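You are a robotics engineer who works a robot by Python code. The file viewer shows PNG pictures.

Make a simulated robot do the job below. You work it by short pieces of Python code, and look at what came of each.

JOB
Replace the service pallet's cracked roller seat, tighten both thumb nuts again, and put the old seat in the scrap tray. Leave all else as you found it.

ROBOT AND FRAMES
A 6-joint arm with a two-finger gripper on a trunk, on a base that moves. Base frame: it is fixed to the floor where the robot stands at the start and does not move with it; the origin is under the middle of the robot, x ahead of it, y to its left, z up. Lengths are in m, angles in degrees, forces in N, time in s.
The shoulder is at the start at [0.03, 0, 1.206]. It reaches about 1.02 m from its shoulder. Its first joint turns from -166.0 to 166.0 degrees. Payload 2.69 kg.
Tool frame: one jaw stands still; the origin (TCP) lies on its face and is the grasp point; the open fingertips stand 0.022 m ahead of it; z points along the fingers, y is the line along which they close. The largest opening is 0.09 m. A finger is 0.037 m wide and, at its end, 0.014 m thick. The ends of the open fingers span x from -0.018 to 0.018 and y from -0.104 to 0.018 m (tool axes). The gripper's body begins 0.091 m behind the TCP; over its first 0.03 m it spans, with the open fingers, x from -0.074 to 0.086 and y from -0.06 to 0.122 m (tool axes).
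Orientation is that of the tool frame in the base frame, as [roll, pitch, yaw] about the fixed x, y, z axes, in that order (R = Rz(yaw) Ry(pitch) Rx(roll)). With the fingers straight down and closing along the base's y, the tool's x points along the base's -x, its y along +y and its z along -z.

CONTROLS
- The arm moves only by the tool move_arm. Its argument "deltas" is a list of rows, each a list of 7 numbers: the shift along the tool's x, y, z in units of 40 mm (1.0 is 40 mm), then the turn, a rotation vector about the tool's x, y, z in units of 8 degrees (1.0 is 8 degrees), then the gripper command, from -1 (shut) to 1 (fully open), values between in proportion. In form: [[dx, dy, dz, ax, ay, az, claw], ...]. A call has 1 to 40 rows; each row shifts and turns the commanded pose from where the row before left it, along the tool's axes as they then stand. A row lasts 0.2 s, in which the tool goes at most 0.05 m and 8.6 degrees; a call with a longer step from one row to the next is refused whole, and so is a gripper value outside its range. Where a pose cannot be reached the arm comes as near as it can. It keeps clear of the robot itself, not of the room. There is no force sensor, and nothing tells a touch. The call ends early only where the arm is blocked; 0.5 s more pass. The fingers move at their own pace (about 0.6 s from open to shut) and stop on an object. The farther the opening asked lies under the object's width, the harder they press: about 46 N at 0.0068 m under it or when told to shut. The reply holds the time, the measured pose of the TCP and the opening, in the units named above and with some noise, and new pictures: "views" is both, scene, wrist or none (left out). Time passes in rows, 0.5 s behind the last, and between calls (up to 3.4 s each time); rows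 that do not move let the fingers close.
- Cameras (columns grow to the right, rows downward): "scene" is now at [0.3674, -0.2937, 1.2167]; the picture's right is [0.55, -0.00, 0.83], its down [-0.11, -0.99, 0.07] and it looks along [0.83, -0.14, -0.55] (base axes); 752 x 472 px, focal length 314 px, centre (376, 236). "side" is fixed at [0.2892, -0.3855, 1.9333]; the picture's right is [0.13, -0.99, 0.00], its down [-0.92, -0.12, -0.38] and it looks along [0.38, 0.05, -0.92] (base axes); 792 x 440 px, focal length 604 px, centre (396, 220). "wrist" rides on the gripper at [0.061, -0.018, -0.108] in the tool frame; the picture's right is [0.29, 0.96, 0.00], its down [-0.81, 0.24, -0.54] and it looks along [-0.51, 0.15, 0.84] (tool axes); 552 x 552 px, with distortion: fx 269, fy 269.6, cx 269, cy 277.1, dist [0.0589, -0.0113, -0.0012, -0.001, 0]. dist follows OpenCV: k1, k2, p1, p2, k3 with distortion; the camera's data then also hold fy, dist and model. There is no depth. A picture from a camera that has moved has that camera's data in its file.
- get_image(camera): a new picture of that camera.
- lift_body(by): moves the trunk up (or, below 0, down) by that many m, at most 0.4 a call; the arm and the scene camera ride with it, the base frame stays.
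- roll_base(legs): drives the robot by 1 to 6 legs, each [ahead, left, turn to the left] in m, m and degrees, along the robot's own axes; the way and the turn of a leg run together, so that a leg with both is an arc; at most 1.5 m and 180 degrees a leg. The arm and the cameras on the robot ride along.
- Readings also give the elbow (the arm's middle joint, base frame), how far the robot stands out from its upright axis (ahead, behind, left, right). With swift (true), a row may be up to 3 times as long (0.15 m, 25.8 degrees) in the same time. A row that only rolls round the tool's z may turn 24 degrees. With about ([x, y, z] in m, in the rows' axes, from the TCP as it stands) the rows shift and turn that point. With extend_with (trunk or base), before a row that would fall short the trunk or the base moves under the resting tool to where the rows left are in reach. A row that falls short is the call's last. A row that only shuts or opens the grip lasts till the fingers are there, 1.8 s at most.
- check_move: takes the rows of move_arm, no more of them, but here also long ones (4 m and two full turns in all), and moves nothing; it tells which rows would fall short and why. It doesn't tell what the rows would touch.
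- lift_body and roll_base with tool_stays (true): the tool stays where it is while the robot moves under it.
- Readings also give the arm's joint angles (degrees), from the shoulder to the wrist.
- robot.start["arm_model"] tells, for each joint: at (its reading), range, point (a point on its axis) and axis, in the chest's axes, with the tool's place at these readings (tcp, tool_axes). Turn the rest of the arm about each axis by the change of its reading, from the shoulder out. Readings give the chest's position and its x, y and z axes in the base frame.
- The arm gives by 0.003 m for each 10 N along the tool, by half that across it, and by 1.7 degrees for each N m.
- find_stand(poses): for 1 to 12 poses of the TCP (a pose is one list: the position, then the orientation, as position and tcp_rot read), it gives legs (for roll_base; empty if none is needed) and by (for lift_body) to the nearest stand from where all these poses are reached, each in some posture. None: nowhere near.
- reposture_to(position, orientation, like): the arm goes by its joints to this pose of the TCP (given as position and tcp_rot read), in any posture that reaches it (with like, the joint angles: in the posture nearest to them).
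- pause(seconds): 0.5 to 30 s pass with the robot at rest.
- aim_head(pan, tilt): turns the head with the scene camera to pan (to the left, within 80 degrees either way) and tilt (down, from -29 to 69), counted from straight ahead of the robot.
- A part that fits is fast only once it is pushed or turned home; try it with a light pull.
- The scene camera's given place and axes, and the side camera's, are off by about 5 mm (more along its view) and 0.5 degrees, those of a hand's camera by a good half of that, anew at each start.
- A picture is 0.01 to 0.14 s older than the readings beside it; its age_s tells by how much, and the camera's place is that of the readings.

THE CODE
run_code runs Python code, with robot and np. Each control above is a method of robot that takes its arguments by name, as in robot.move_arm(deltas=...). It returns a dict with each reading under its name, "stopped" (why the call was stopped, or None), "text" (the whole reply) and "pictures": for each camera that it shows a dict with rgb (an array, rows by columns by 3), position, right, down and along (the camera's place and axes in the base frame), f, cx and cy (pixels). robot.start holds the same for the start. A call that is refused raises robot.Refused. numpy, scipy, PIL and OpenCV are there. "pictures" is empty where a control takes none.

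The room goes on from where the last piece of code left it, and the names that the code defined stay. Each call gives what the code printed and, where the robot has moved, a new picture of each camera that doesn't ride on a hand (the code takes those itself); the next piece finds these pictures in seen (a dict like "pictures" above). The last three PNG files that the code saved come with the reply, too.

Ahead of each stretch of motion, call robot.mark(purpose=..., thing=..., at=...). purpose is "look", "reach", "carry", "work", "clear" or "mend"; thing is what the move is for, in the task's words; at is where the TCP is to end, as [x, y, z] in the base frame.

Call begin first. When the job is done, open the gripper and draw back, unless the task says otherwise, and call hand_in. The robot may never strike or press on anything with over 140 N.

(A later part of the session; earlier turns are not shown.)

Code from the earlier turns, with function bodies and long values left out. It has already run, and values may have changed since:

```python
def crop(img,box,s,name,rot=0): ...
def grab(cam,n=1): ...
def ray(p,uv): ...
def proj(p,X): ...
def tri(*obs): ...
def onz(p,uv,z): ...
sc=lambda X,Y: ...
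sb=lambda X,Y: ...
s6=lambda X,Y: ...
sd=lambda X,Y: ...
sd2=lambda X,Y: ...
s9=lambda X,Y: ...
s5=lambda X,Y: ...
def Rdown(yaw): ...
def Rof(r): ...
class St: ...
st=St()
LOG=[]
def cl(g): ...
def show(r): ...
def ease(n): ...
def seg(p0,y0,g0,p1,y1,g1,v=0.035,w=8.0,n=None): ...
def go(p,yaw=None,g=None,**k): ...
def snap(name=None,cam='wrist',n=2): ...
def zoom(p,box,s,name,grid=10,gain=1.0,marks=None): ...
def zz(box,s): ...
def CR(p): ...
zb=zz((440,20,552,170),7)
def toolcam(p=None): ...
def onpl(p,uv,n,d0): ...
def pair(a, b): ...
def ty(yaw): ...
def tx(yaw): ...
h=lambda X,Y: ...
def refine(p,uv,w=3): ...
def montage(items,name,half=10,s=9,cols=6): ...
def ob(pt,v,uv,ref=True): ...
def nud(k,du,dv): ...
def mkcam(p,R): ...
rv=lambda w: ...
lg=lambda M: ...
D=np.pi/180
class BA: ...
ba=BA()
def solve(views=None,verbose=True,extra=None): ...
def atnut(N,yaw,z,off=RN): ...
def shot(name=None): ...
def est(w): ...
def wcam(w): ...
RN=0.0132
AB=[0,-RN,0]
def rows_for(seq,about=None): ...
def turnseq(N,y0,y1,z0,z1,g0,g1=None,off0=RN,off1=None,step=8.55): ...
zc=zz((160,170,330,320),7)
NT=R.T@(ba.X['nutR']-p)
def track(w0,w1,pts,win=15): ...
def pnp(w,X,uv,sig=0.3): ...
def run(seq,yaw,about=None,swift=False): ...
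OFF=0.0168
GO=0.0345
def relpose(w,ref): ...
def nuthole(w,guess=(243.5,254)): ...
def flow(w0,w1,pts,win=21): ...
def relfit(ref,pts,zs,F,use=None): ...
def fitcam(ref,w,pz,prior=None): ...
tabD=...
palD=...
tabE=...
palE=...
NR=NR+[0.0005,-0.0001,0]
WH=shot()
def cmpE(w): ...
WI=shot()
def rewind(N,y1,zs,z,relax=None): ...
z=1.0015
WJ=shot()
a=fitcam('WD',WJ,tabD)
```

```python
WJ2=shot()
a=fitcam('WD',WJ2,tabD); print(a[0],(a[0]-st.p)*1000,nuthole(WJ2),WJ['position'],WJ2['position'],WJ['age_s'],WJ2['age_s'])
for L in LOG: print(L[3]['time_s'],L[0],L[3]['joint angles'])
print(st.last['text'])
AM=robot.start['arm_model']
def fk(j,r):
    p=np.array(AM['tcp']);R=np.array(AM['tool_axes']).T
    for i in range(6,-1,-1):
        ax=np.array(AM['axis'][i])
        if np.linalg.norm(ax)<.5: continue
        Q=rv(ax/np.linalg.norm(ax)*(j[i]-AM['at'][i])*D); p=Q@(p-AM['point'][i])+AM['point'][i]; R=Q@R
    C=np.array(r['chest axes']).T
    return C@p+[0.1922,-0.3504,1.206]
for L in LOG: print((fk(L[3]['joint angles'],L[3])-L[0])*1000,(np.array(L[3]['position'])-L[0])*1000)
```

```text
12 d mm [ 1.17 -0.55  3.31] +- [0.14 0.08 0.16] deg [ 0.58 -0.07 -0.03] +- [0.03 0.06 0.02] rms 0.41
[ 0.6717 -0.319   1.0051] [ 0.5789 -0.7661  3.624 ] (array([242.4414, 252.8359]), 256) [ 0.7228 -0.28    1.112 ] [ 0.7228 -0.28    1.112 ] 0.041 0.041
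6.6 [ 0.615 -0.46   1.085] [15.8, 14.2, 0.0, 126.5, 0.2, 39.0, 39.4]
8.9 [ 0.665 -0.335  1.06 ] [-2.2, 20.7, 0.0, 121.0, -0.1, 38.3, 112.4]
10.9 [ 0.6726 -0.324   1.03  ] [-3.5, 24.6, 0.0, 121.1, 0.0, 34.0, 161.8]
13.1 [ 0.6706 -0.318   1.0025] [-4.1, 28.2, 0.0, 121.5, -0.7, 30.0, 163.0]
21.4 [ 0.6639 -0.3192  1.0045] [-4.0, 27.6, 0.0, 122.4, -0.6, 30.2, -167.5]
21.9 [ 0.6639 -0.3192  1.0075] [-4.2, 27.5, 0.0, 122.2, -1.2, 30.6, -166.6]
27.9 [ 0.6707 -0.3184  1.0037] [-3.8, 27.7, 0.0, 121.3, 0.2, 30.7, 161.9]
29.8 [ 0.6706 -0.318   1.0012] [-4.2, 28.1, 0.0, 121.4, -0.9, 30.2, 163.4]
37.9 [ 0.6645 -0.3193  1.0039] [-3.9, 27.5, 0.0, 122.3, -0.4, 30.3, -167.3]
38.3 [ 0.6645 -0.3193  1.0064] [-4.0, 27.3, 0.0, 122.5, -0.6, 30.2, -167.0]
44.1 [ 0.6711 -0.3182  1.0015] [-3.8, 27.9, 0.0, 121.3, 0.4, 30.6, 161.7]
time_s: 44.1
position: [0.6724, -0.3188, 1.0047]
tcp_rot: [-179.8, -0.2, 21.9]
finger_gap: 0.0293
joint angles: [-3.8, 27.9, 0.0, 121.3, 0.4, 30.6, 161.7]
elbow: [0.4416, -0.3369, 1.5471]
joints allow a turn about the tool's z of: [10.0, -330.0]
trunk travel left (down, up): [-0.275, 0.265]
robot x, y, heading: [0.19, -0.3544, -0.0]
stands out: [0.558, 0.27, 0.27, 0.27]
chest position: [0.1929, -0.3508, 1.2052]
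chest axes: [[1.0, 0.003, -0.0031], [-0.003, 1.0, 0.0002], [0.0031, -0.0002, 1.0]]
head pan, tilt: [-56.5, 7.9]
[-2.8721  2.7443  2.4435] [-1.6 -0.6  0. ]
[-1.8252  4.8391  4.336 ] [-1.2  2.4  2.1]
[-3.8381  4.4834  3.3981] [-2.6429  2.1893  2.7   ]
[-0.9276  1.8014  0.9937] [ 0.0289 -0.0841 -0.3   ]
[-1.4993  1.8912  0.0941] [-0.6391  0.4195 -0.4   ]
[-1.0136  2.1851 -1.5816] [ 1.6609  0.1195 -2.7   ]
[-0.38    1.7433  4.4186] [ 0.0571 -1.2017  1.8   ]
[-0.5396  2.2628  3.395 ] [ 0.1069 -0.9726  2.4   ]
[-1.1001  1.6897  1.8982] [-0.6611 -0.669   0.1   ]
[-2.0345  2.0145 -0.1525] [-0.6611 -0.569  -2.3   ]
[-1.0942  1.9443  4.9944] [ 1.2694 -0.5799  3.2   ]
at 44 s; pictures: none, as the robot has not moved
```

```python
st.p=np.array([0.6718,-0.3190,1.0050]); z=1.0025; Rr=Rdown(22)
s=[(atnut(NR,22,z,RN),Rr,0.030),(atnut(NR,22,z,RN),Rr,0.030),(atnut(NR,22,z,RN),Rr,0.020)]
r=run(s,22)
WK=shot(); zoom(WK,(160,170,330,320),7,'a.png',gain=1.3)
a=fitcam('WD',WK,tabD); b=fitcam('WD',WK,palD); print(a[0],(a[0]-st.p)*1000,est(WK)[0],nuthole(WK))
```

```text
t 45.0 pos [0.6722, -0.3185, 1.0023] rot [179.8, -0.1, 21.9] gap 0.0263 j7 162.5 err mm [ 1.  -0.  -0.2] deg [-0.15 -0.17 -0.1 ]  
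12 d mm [ 1.09 -0.06  1.14] +- [0.14 0.08 0.18] deg [ 0.26 -0.2  -0.03] +- [0.03 0.06 0.02] rms 0.59
11 d mm [0.43 0.09 1.03] +- [0.05 0.04 0.08] deg [ 0.2  -0.02 -0.47] +- [0.05 0.04 0.02] rms 0.3
[ 0.6716 -0.3185  1.003 ] [ 0.3877 -0.0023  0.4573] [ 0.6717 -0.3188  1.0029] (array([243.1036, 255.4582]), 251)
at 45 s; pictures: scene, side, a.png
```

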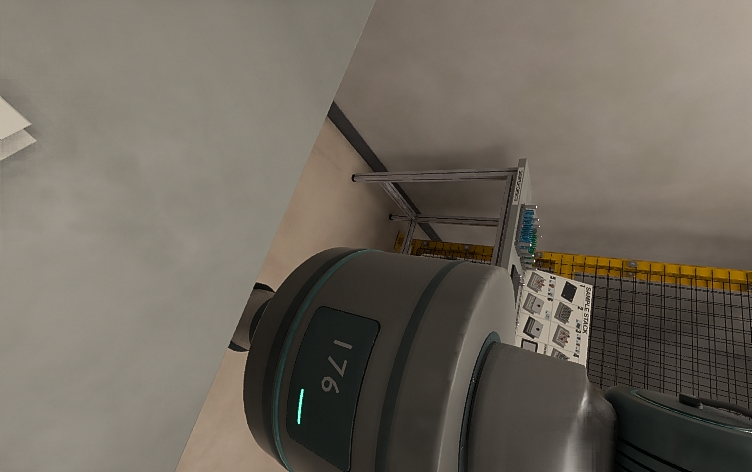

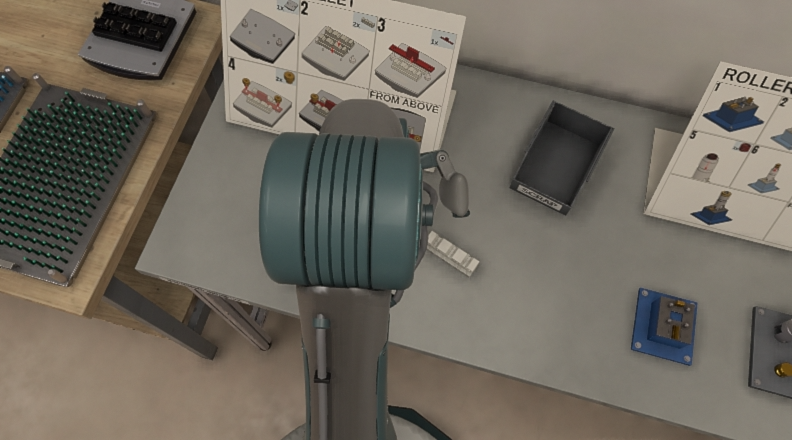

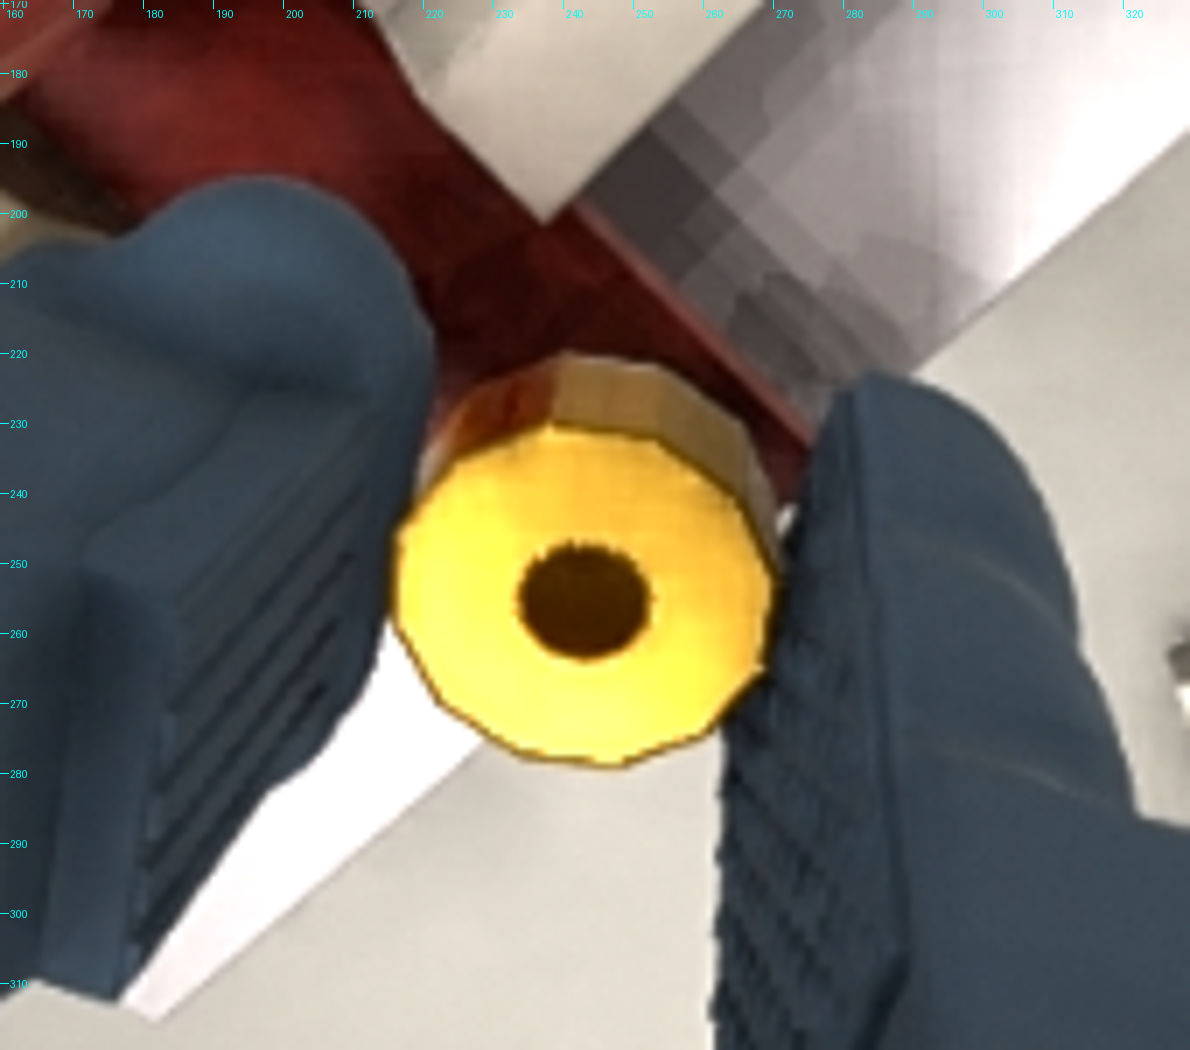

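```python
robot.mark(purpose='work',thing='right thumb nut',at=atnut(NR,352,z+0.0044).tolist())
r=run(turnseq(NR,22,352,z,z+0.0044,0.020),352,AB)
WL=shot(); zoom(WL,(160,170,330,320),7,'b.png',gain=1.3); cmpE(WL)
```

```text
t 53.2 pos [0.6641, -0.3189, 1.0047] rot [179.6, 0.0, -8.3] gap 0.0259 j7 -166.8 err mm [-0.4  0.4 -2.2] deg [-0.4   0.06 -0.3 ]  
9 d mm [ 0.36 -0.05  1.46] +- [0.44 0.25 0.36] deg [ 0.17 -0.03 -0.68] +- [0.16 0.24 0.04] rms 0.08
11 d mm [0.07 0.15 1.13] +- [0.07 0.07 0.09] deg [ 0.05 -0.33 -0.6 ] +- [0.06 0.06 0.03] rms 0.16
est [ 0.664  -0.3188  1.0044] est-cmd [-0.4219  0.5555 -2.5137] [-0.3314  0.116  -0.299 ] hole (array([243.6286, 254.6694]), 245)
nut rel. pallet, vs WE [0.2743 0.1387 1.1515]
at 53 s; pictures: scene, side, b.png
```

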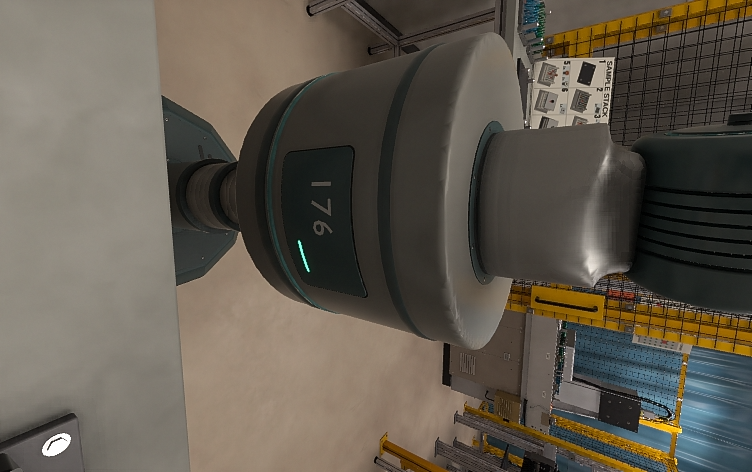

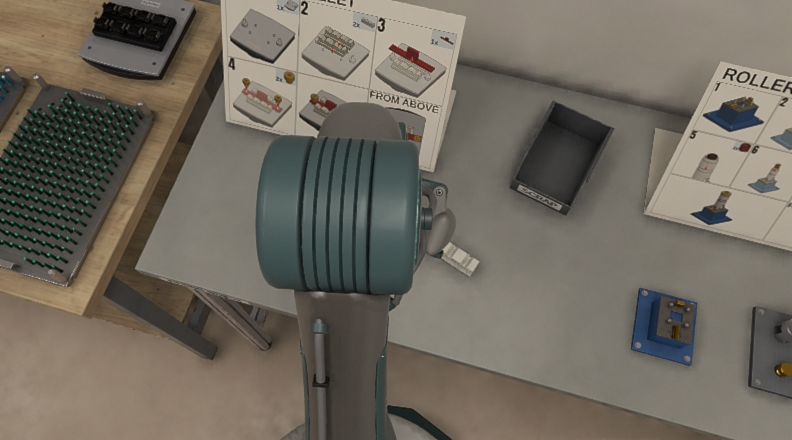

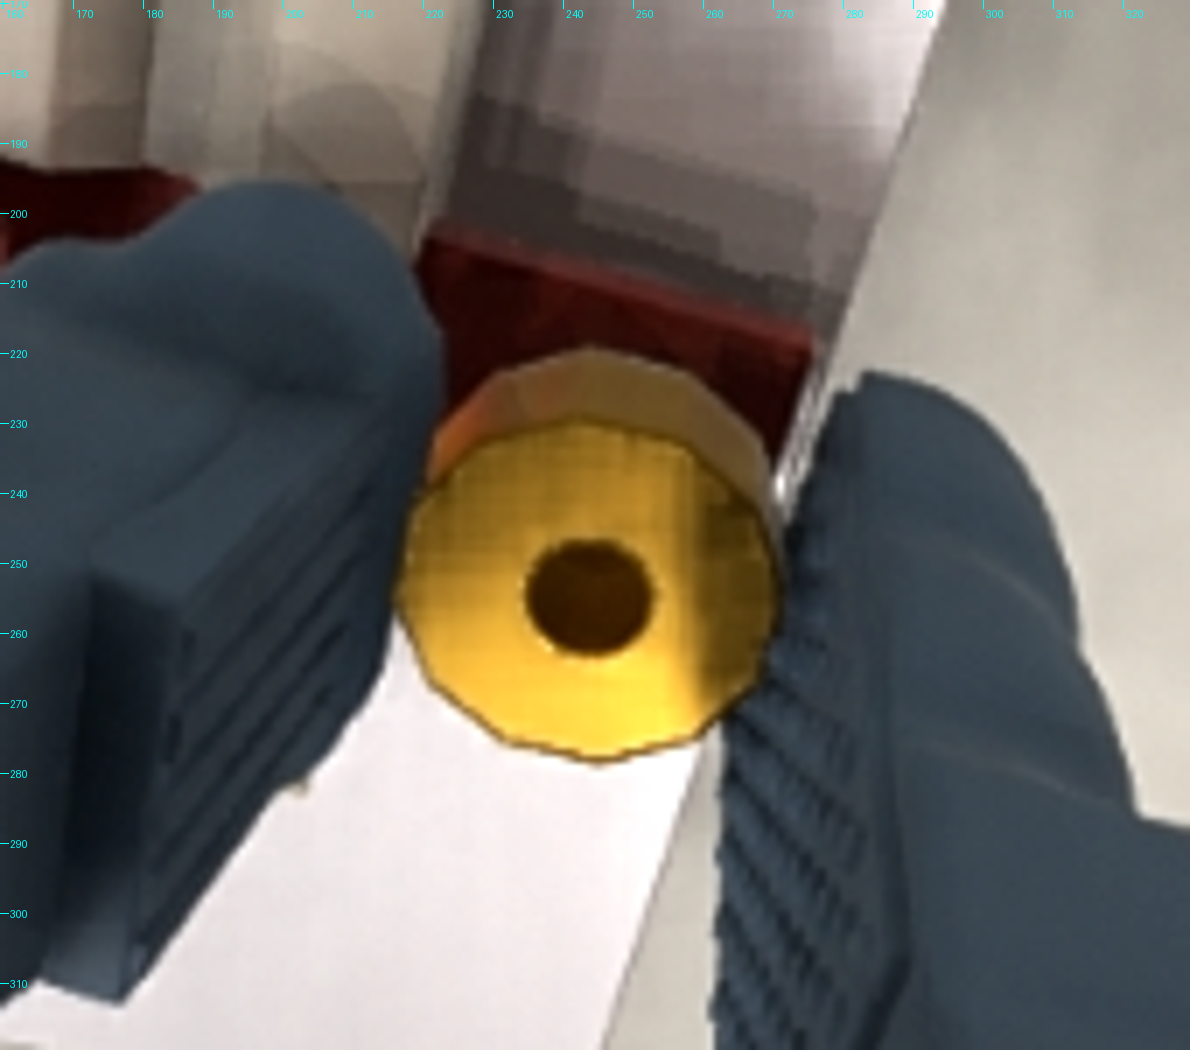

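```python
r=go(st.p+[0,0,0.0025],n=2)
WM=shot(); cmpE(WM); zoom(WM,(160,170,330,320),7,'b.png',gain=1.3)
```

```text
t 53.8 pos [0.664, -0.3189, 1.0047] rot [179.7, 0.0, -8.3] gap 0.0259 j7 -167.1 err mm [-0.5  0.4 -4.7] deg [-0.3   0.04 -0.3 ]  
9 d mm [0.09 0.14 1.03] +- [0.43 0.23 0.35] deg [ 0.11 -0.21 -0.51] +- [0.15 0.24 0.04] rms 0.09
11 d mm [0.15 0.08 1.1 ] +- [0.06 0.06 0.09] deg [ 0.16 -0.29 -0.42] +- [0.05 0.05 0.02] rms 0.14
est [ 0.664  -0.3188  1.0044] est-cmd [-0.5027  0.5168 -4.9577] [-0.2267  0.1265 -0.2896] hole (array([243.6286, 254.6694]), 245)
nut rel. pallet, vs WE [0.2981 0.0918 1.1509]
at 54 s; pictures: scene, side, b.png
```

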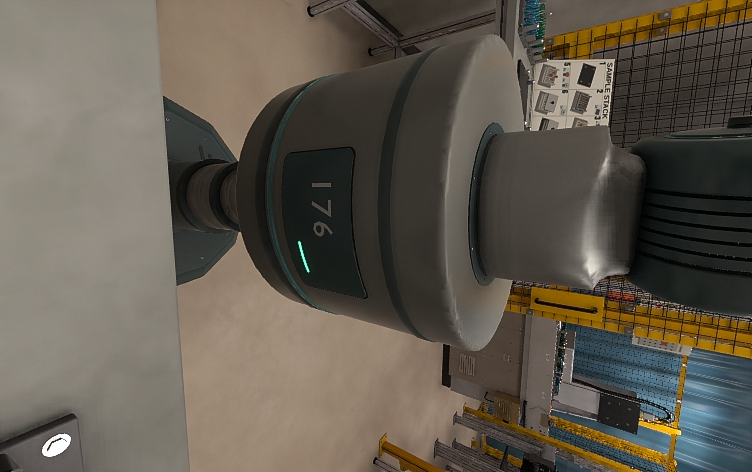

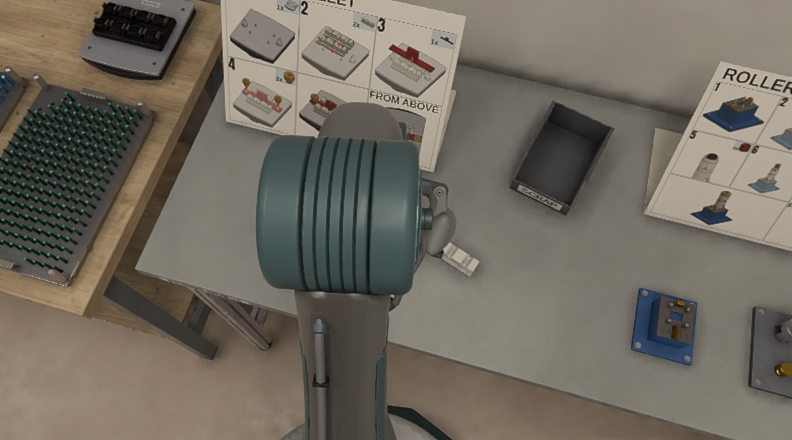

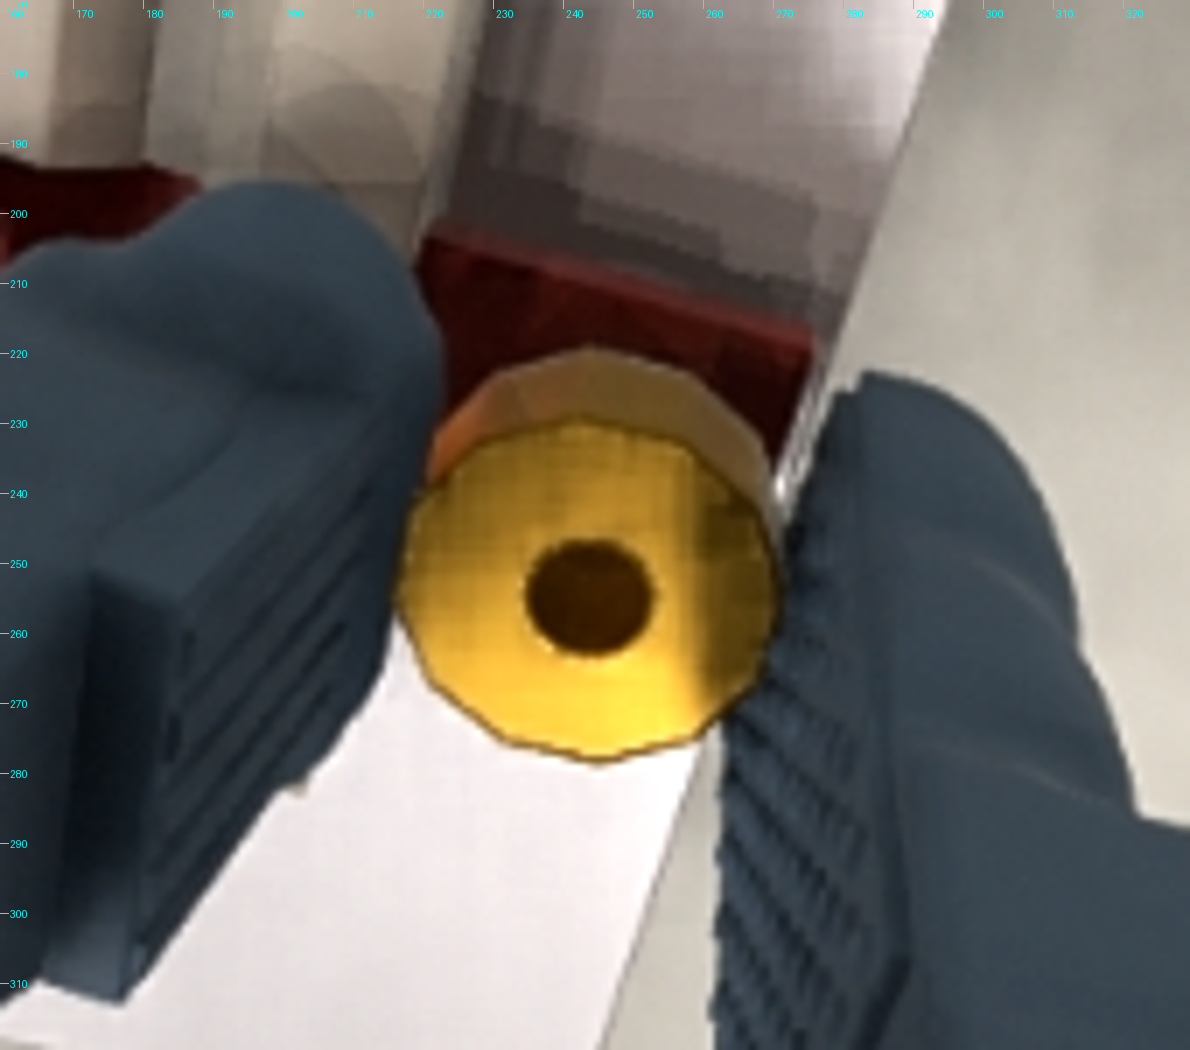

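```python
r=go(st.p+[0,0,0.003],n=2)
WN=shot(); cmpE(WN); zoom(WN,(160,170,330,320),7,'b.png',gain=1.3); print(r['joint angles'])
```

```text
t 54.5 pos [0.663, -0.3186, 1.0067] rot [179.4, 0.0, -8.3] gap 0.0259 j7 -166.4 err mm [-1.5  0.7 -5.7] deg [-0.59  0.09 -0.3 ]  
8 d mm [-0.28  1.01  3.32] +- [0.44 0.24 0.84] deg [-0.03  0.15 -0.48] +- [0.22 0.25 0.06] rms 0.06
10 d mm [ 0.22 -0.07  1.13] +- [0.06 0.06 0.09] deg [ 0.64 -0.28  0.08] +- [0.06 0.06 0.02] rms 0.11
est [ 0.6636 -0.3175  1.0063] est-cmd [-0.8924  1.8703 -6.102 ] [-0.5342  0.1958 -0.2842] hole (array([243.5272, 254.477 ]), 239)
nut rel. pallet, vs WE [0.2538 0.0578 1.2906]
[-4.2, 26.9, 0.0, 122.8, -1.1, 30.2, -166.4]
at 55 s; pictures: scene, side, b.png
```

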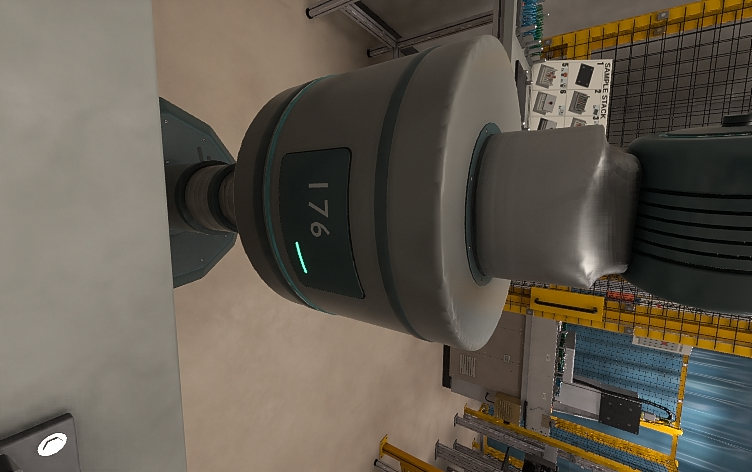

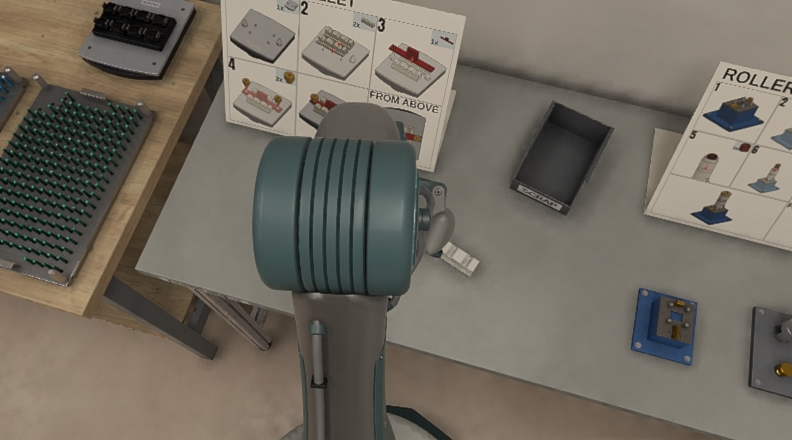

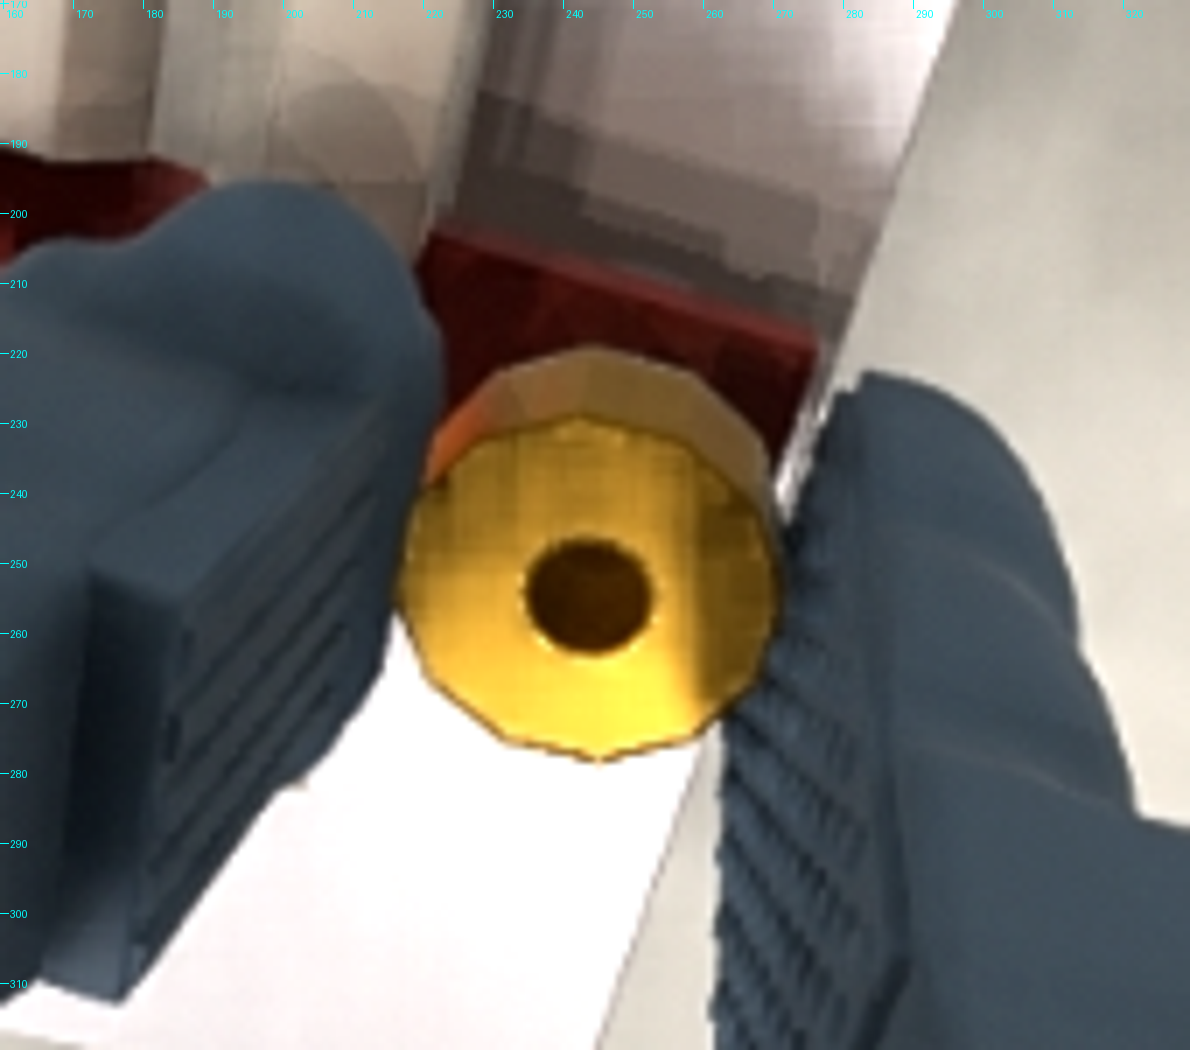

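```python
GS=0.020
def rewind(N,y1,zs,z,relax=None,gs=GS):
    y0=st.yaw; s=[]
    p=st.p.copy()
    if relax is not None: p[2]=relax; s+=[(p,st.R,st.g)]*2
    s.append((p,st.R,GO))
    s.append((atnut(N,y0,zs,OFF),Rdown(y0),GO))
    s+=turnseq(N,y0,y1,zs,zs,GO,off0=OFF,step=18)
    q=atnut(N,y1,z,RN)
    s+=[(atnut(N,y1,z,0.0145),Rdown(y1),GO),(q,Rdown(y1),0.030),(q,Rdown(y1),0.030),(q,Rdown(y1),gs)]
    return run(s,y1,[0,-OFF,0],swift=True)
z=1.0028
r=rewind(NR,22,1.0045,z,relax=1.006)
WO=shot(); zoom(WO,(160,170,330,320),7,'a.png',gain=1.3)
a=fitcam('WD',WO,tabD); b=fitcam('WD',WO,palD); print(a[0],(a[0]-st.p)*1000,est(WO)[0],nuthole(WO))
assert 0.024<r['finger_gap']<0.028 and a[0][2]>1.0015
r=run(turnseq(NR,22,352,z,z+0.0068,GS),352,AB)
WP=shot(); zoom(WP,(160,170,330,320),7,'b.png',gain=1.3); cmpE(WP)
```

```text
t 61.3 pos [0.6706, -0.3177, 1.0021] rot [179.7, -0.1, 21.6] gap 0.0259 j7 163.0 err mm [-0.6  0.8 -0.7] deg [-0.24 -0.2  -0.4 ]  
14 d mm [ 0.15  0.4  -0.3 ] +- [0.12 0.06 0.13] deg [ 0.18 -0.15 -0.32] +- [0.02 0.05 0.02] rms 0.58
9 d mm [ 1.13  0.66 -0.33] +- [0.06 0.04 0.1 ] deg [ 0.12 -0.04 -0.03] +- [0.06 0.07 0.03] rms 0.42
[ 0.6707 -0.318   1.0015] [-0.5526  0.4569 -1.2873] [ 0.671  -0.3177  1.0014] (array([242.7689, 259.4781]), 251)
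t 69.6 pos [0.6647, -0.3172, 1.0056] rot [179.4, 0.3, -8.1] gap 0.0259 j7 -166.2 err mm [ 0.2  2.1 -4. ] deg [-0.55  0.38 -0.1 ]  
8 d mm [0.89 2.35 4.48] +- [0.44 0.24 0.82] deg [-0.27  0.46 -0.45] +- [0.21 0.25 0.05] rms 0.04
10 d mm [ 1.25 -0.24  0.22] +- [0.08 0.09 0.11] deg [ 1.36 -0.21  0.18] +- [0.07 0.06 0.03] rms 1.99
est [ 0.6645 -0.3162  1.0071] est-cmd [ 0.0646  3.1047 -2.502 ] [-0.7356  0.5419 -0.1843] hole (array([242.485 , 258.5923]), 233)
nut rel. pallet, vs WE [1.2475 0.0237 0.5382]
at 70 s; pictures: scene, side, a.png, b.png
```

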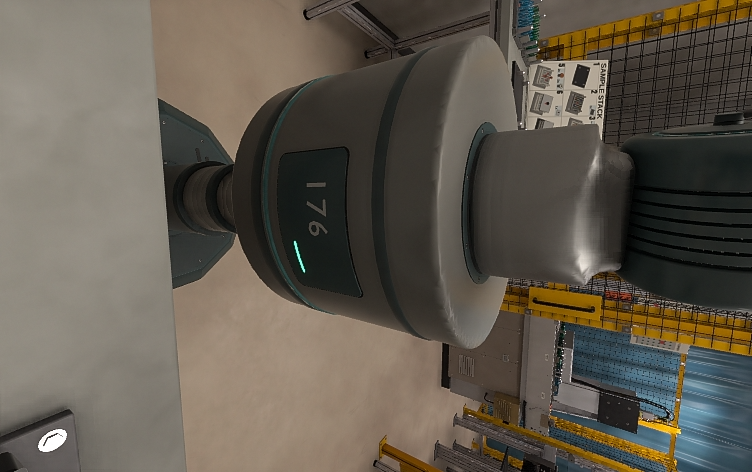

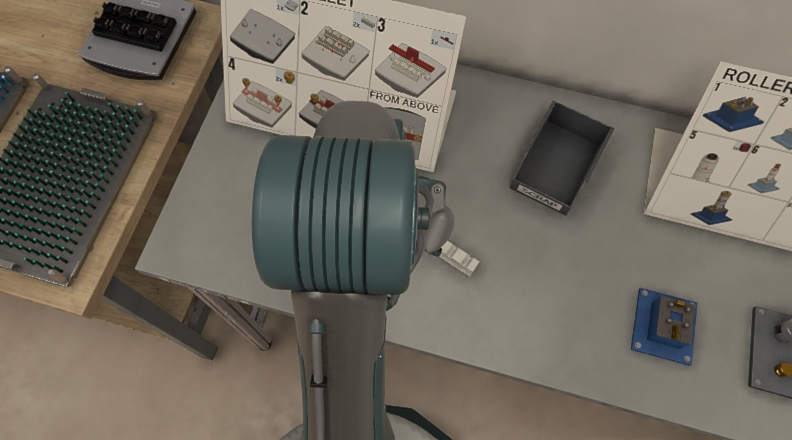

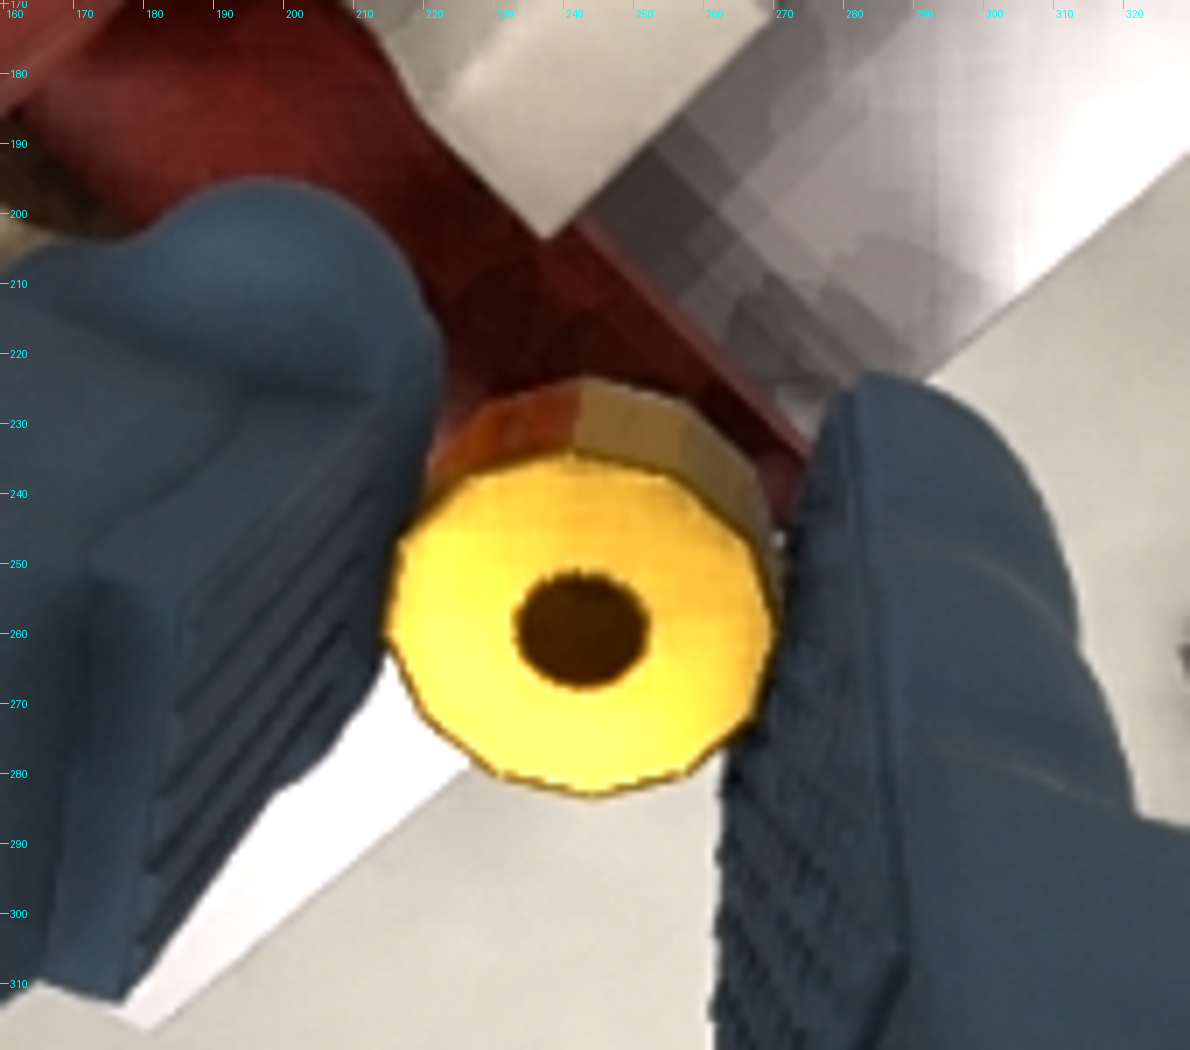

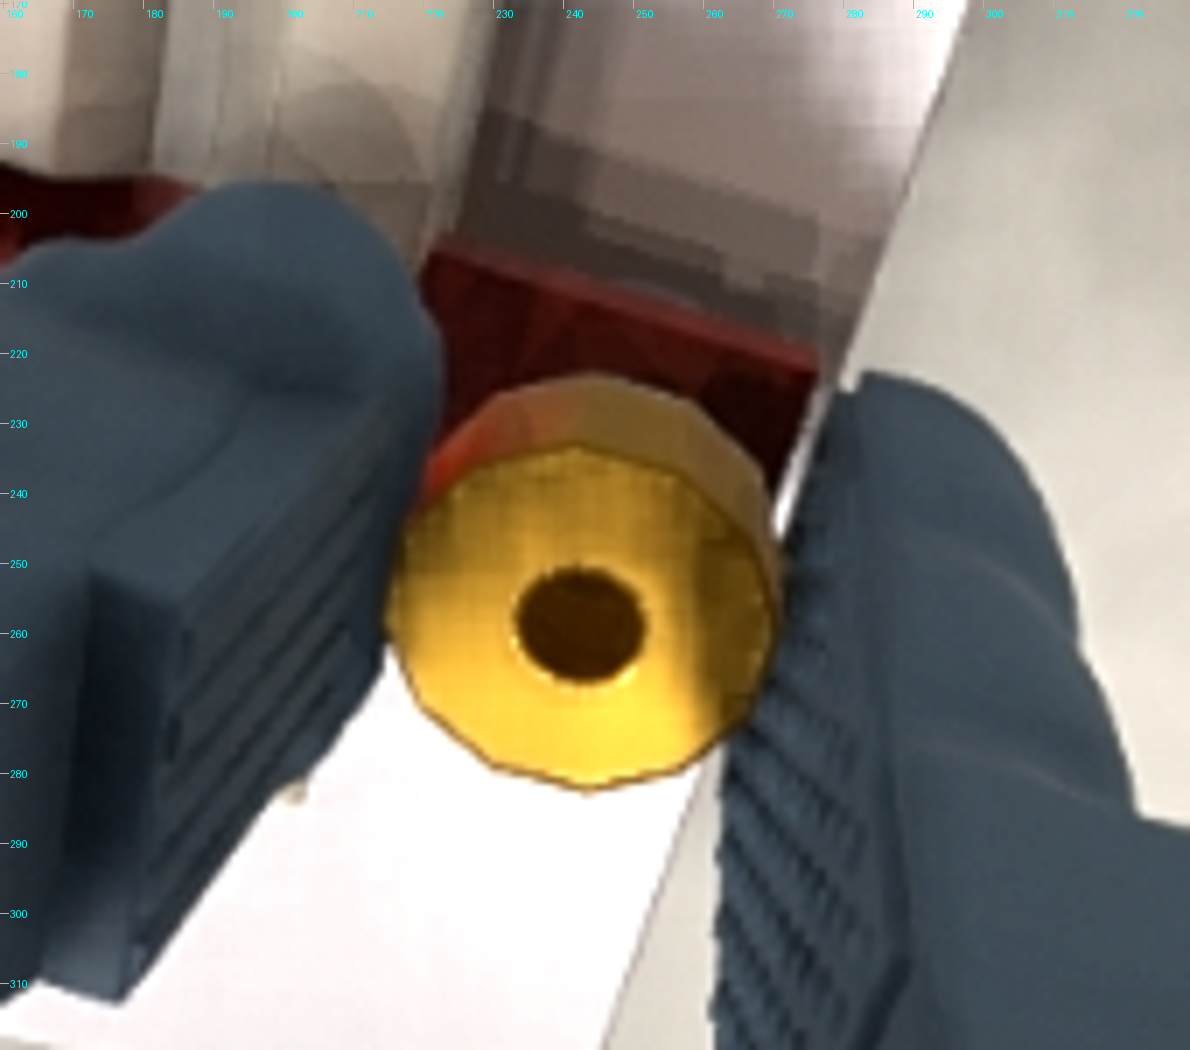

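```python
robot.mark(purpose='mend',thing='service pallet',at=[st.p[0],st.p[1],1.003])
r=go([st.p[0],st.p[1],1.0025],n=3)
WQ=shot('a.png'); cmpE(WQ); print(r['joint angles'])
```

```text
t 70.6 pos [0.664, -0.3204, 1.0046] rot [180.0, 0.3, -8.4] gap 0.0259 j7 -167.7 err mm [-0.5 -1.1  2.1] deg [ 0.04  0.3  -0.4 ]  
8 d mm [-0.2  -0.09  0.75] +- [0.43 0.23 0.8 ] deg [ 0.3  -0.09 -0.43] +- [0.21 0.25 0.05] rms 0.05
10 d mm [ 1.33 -0.    0.45] +- [0.07 0.07 0.09] deg [ 0.39 -0.1   0.18] +- [0.06 0.06 0.02] rms 0.51
est [ 0.6641 -0.3191  1.0034] est-cmd [-0.402   0.248   0.9345] [ 0.0295  0.3749 -0.2836] hole (array([242.7782, 258.4477]), 239)
nut rel. pallet, vs WE [1.3056 0.0776 0.5448]
[-3.9, 27.5, 0.0, 122.5, 0.0, 30.2, -167.7]
at 71 s; pictures: scene, side, a.png
```

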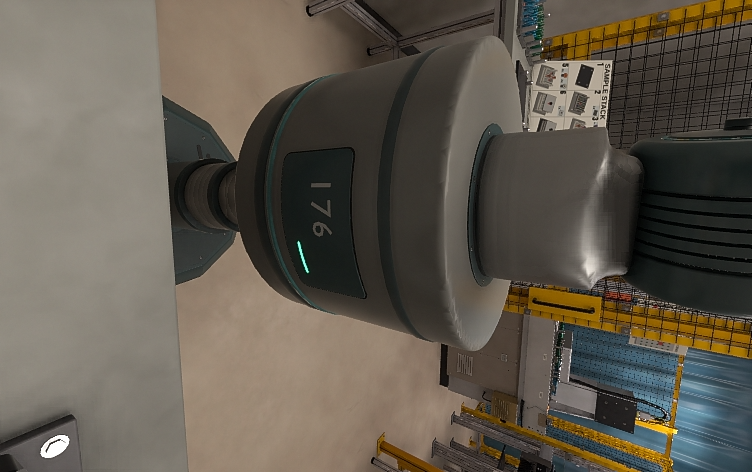

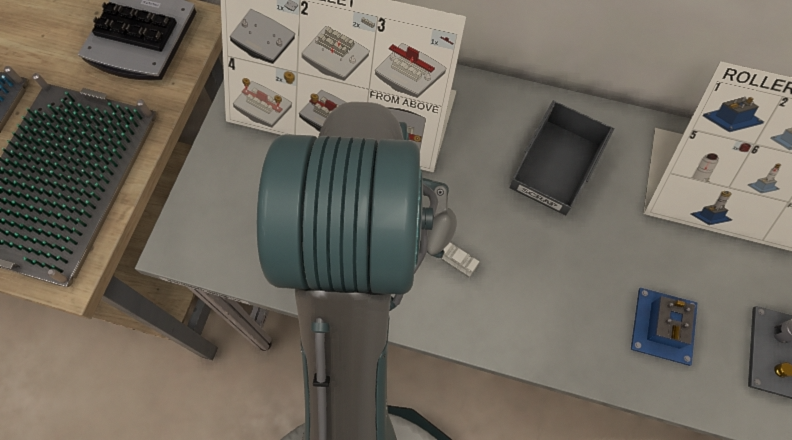

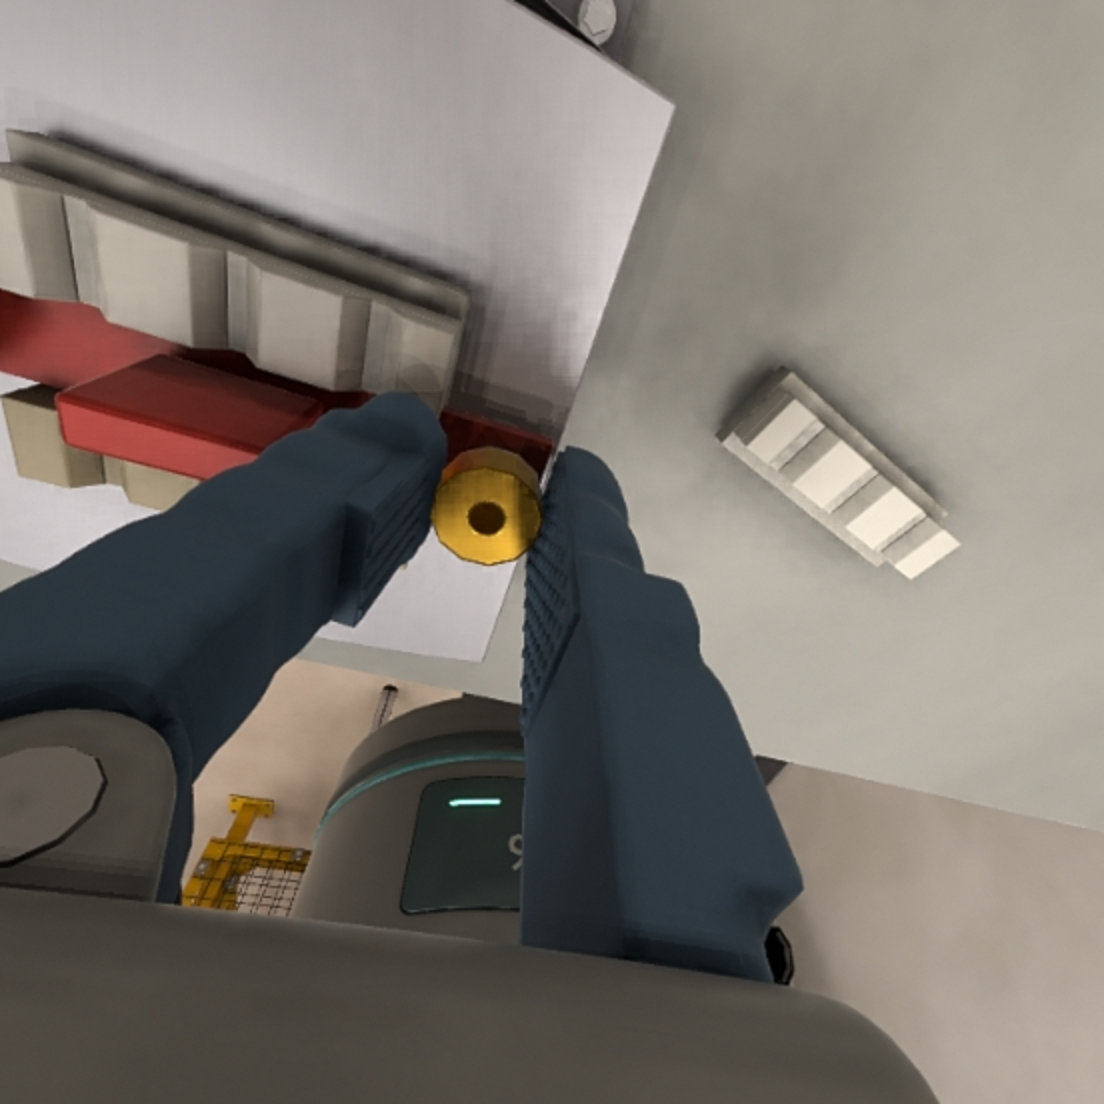

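```python
NR=np.array([0.6654,-0.3062,0.9908])
z=1.0045
robot.mark(purpose='work',thing='right thumb nut',at=atnut(NR,352,z+0.0035).tolist())
r=rewind(NR,22,1.005,z)
WR=shot(); zoom(WR,(160,170,330,320),7,'a.png',gain=1.3)
a=fitcam('WD',WR,tabD); b=fitcam('WD',WR,palD); print(a[0],(a[0]-st.p)*1000,est(WR)[0],nuthole(WR))
assert 0.024<r['finger_gap']<0.028 and a[0][2]>1.0015
r=run(turnseq(NR,22,352,z,z+0.0035,GS),352,AB)
WS=shot(); zoom(WS,(160,170,330,320),7,'b.png',gain=1.3); cmpE(WS)
```

```text
t 76.7 pos [0.6695, -0.3178, 1.0046] rot [179.8, -0.1, 21.6] gap 0.0259 j7 162.8 err mm [-0.8  0.6  0.1] deg [-0.15 -0.17 -0.4 ]  
13 d mm [-0.62 -0.13  2.58] +- [0.13 0.06 0.13] deg [ 0.22 -0.24 -0.39] +- [0.02 0.06 0.02] rms 0.11
9 d mm [0.59 0.48 2.53] +- [0.06 0.05 0.1 ] deg [ 0.28 -0.19 -0.02] +- [0.06 0.07 0.03] rms 0.25
[ 0.6699 -0.3186  1.0044] [-0.4244 -0.1289 -0.1088] [ 0.6697 -0.318   1.0041] (array([243.2638, 256.5079]), 254)
t 84.9 pos [0.6637, -0.319, 1.0083] rot [-179.9, 0.4, -8.2] gap 0.0259 j7 -168.0 err mm [0.1 0.3 0.3] deg [ 0.16  0.38 -0.2 ]  
8 d mm [-0.62 -0.05  5.  ] +- [0.47 0.25 0.84] deg [ 0.52  0.15 -0.32] +- [0.22 0.26 0.06] rms 0.08
6 d mm [0.91 0.13 4.6 ] +- [0.1  0.18 0.15] deg [0.66 0.11 0.33] +- [0.13 0.09 0.03] rms 0.45
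est [ 0.663  -0.3189  1.0081] est-cmd [-0.5552  0.4171  0.1295] [ 0.1116  0.4325 -0.1695] hole (array([243.2894, 256.6511]), 235)
nut rel. pallet, vs WE [0.8102 0.2677 4.7429]
at 85 s; pictures: scene, side, a.png, b.png
```

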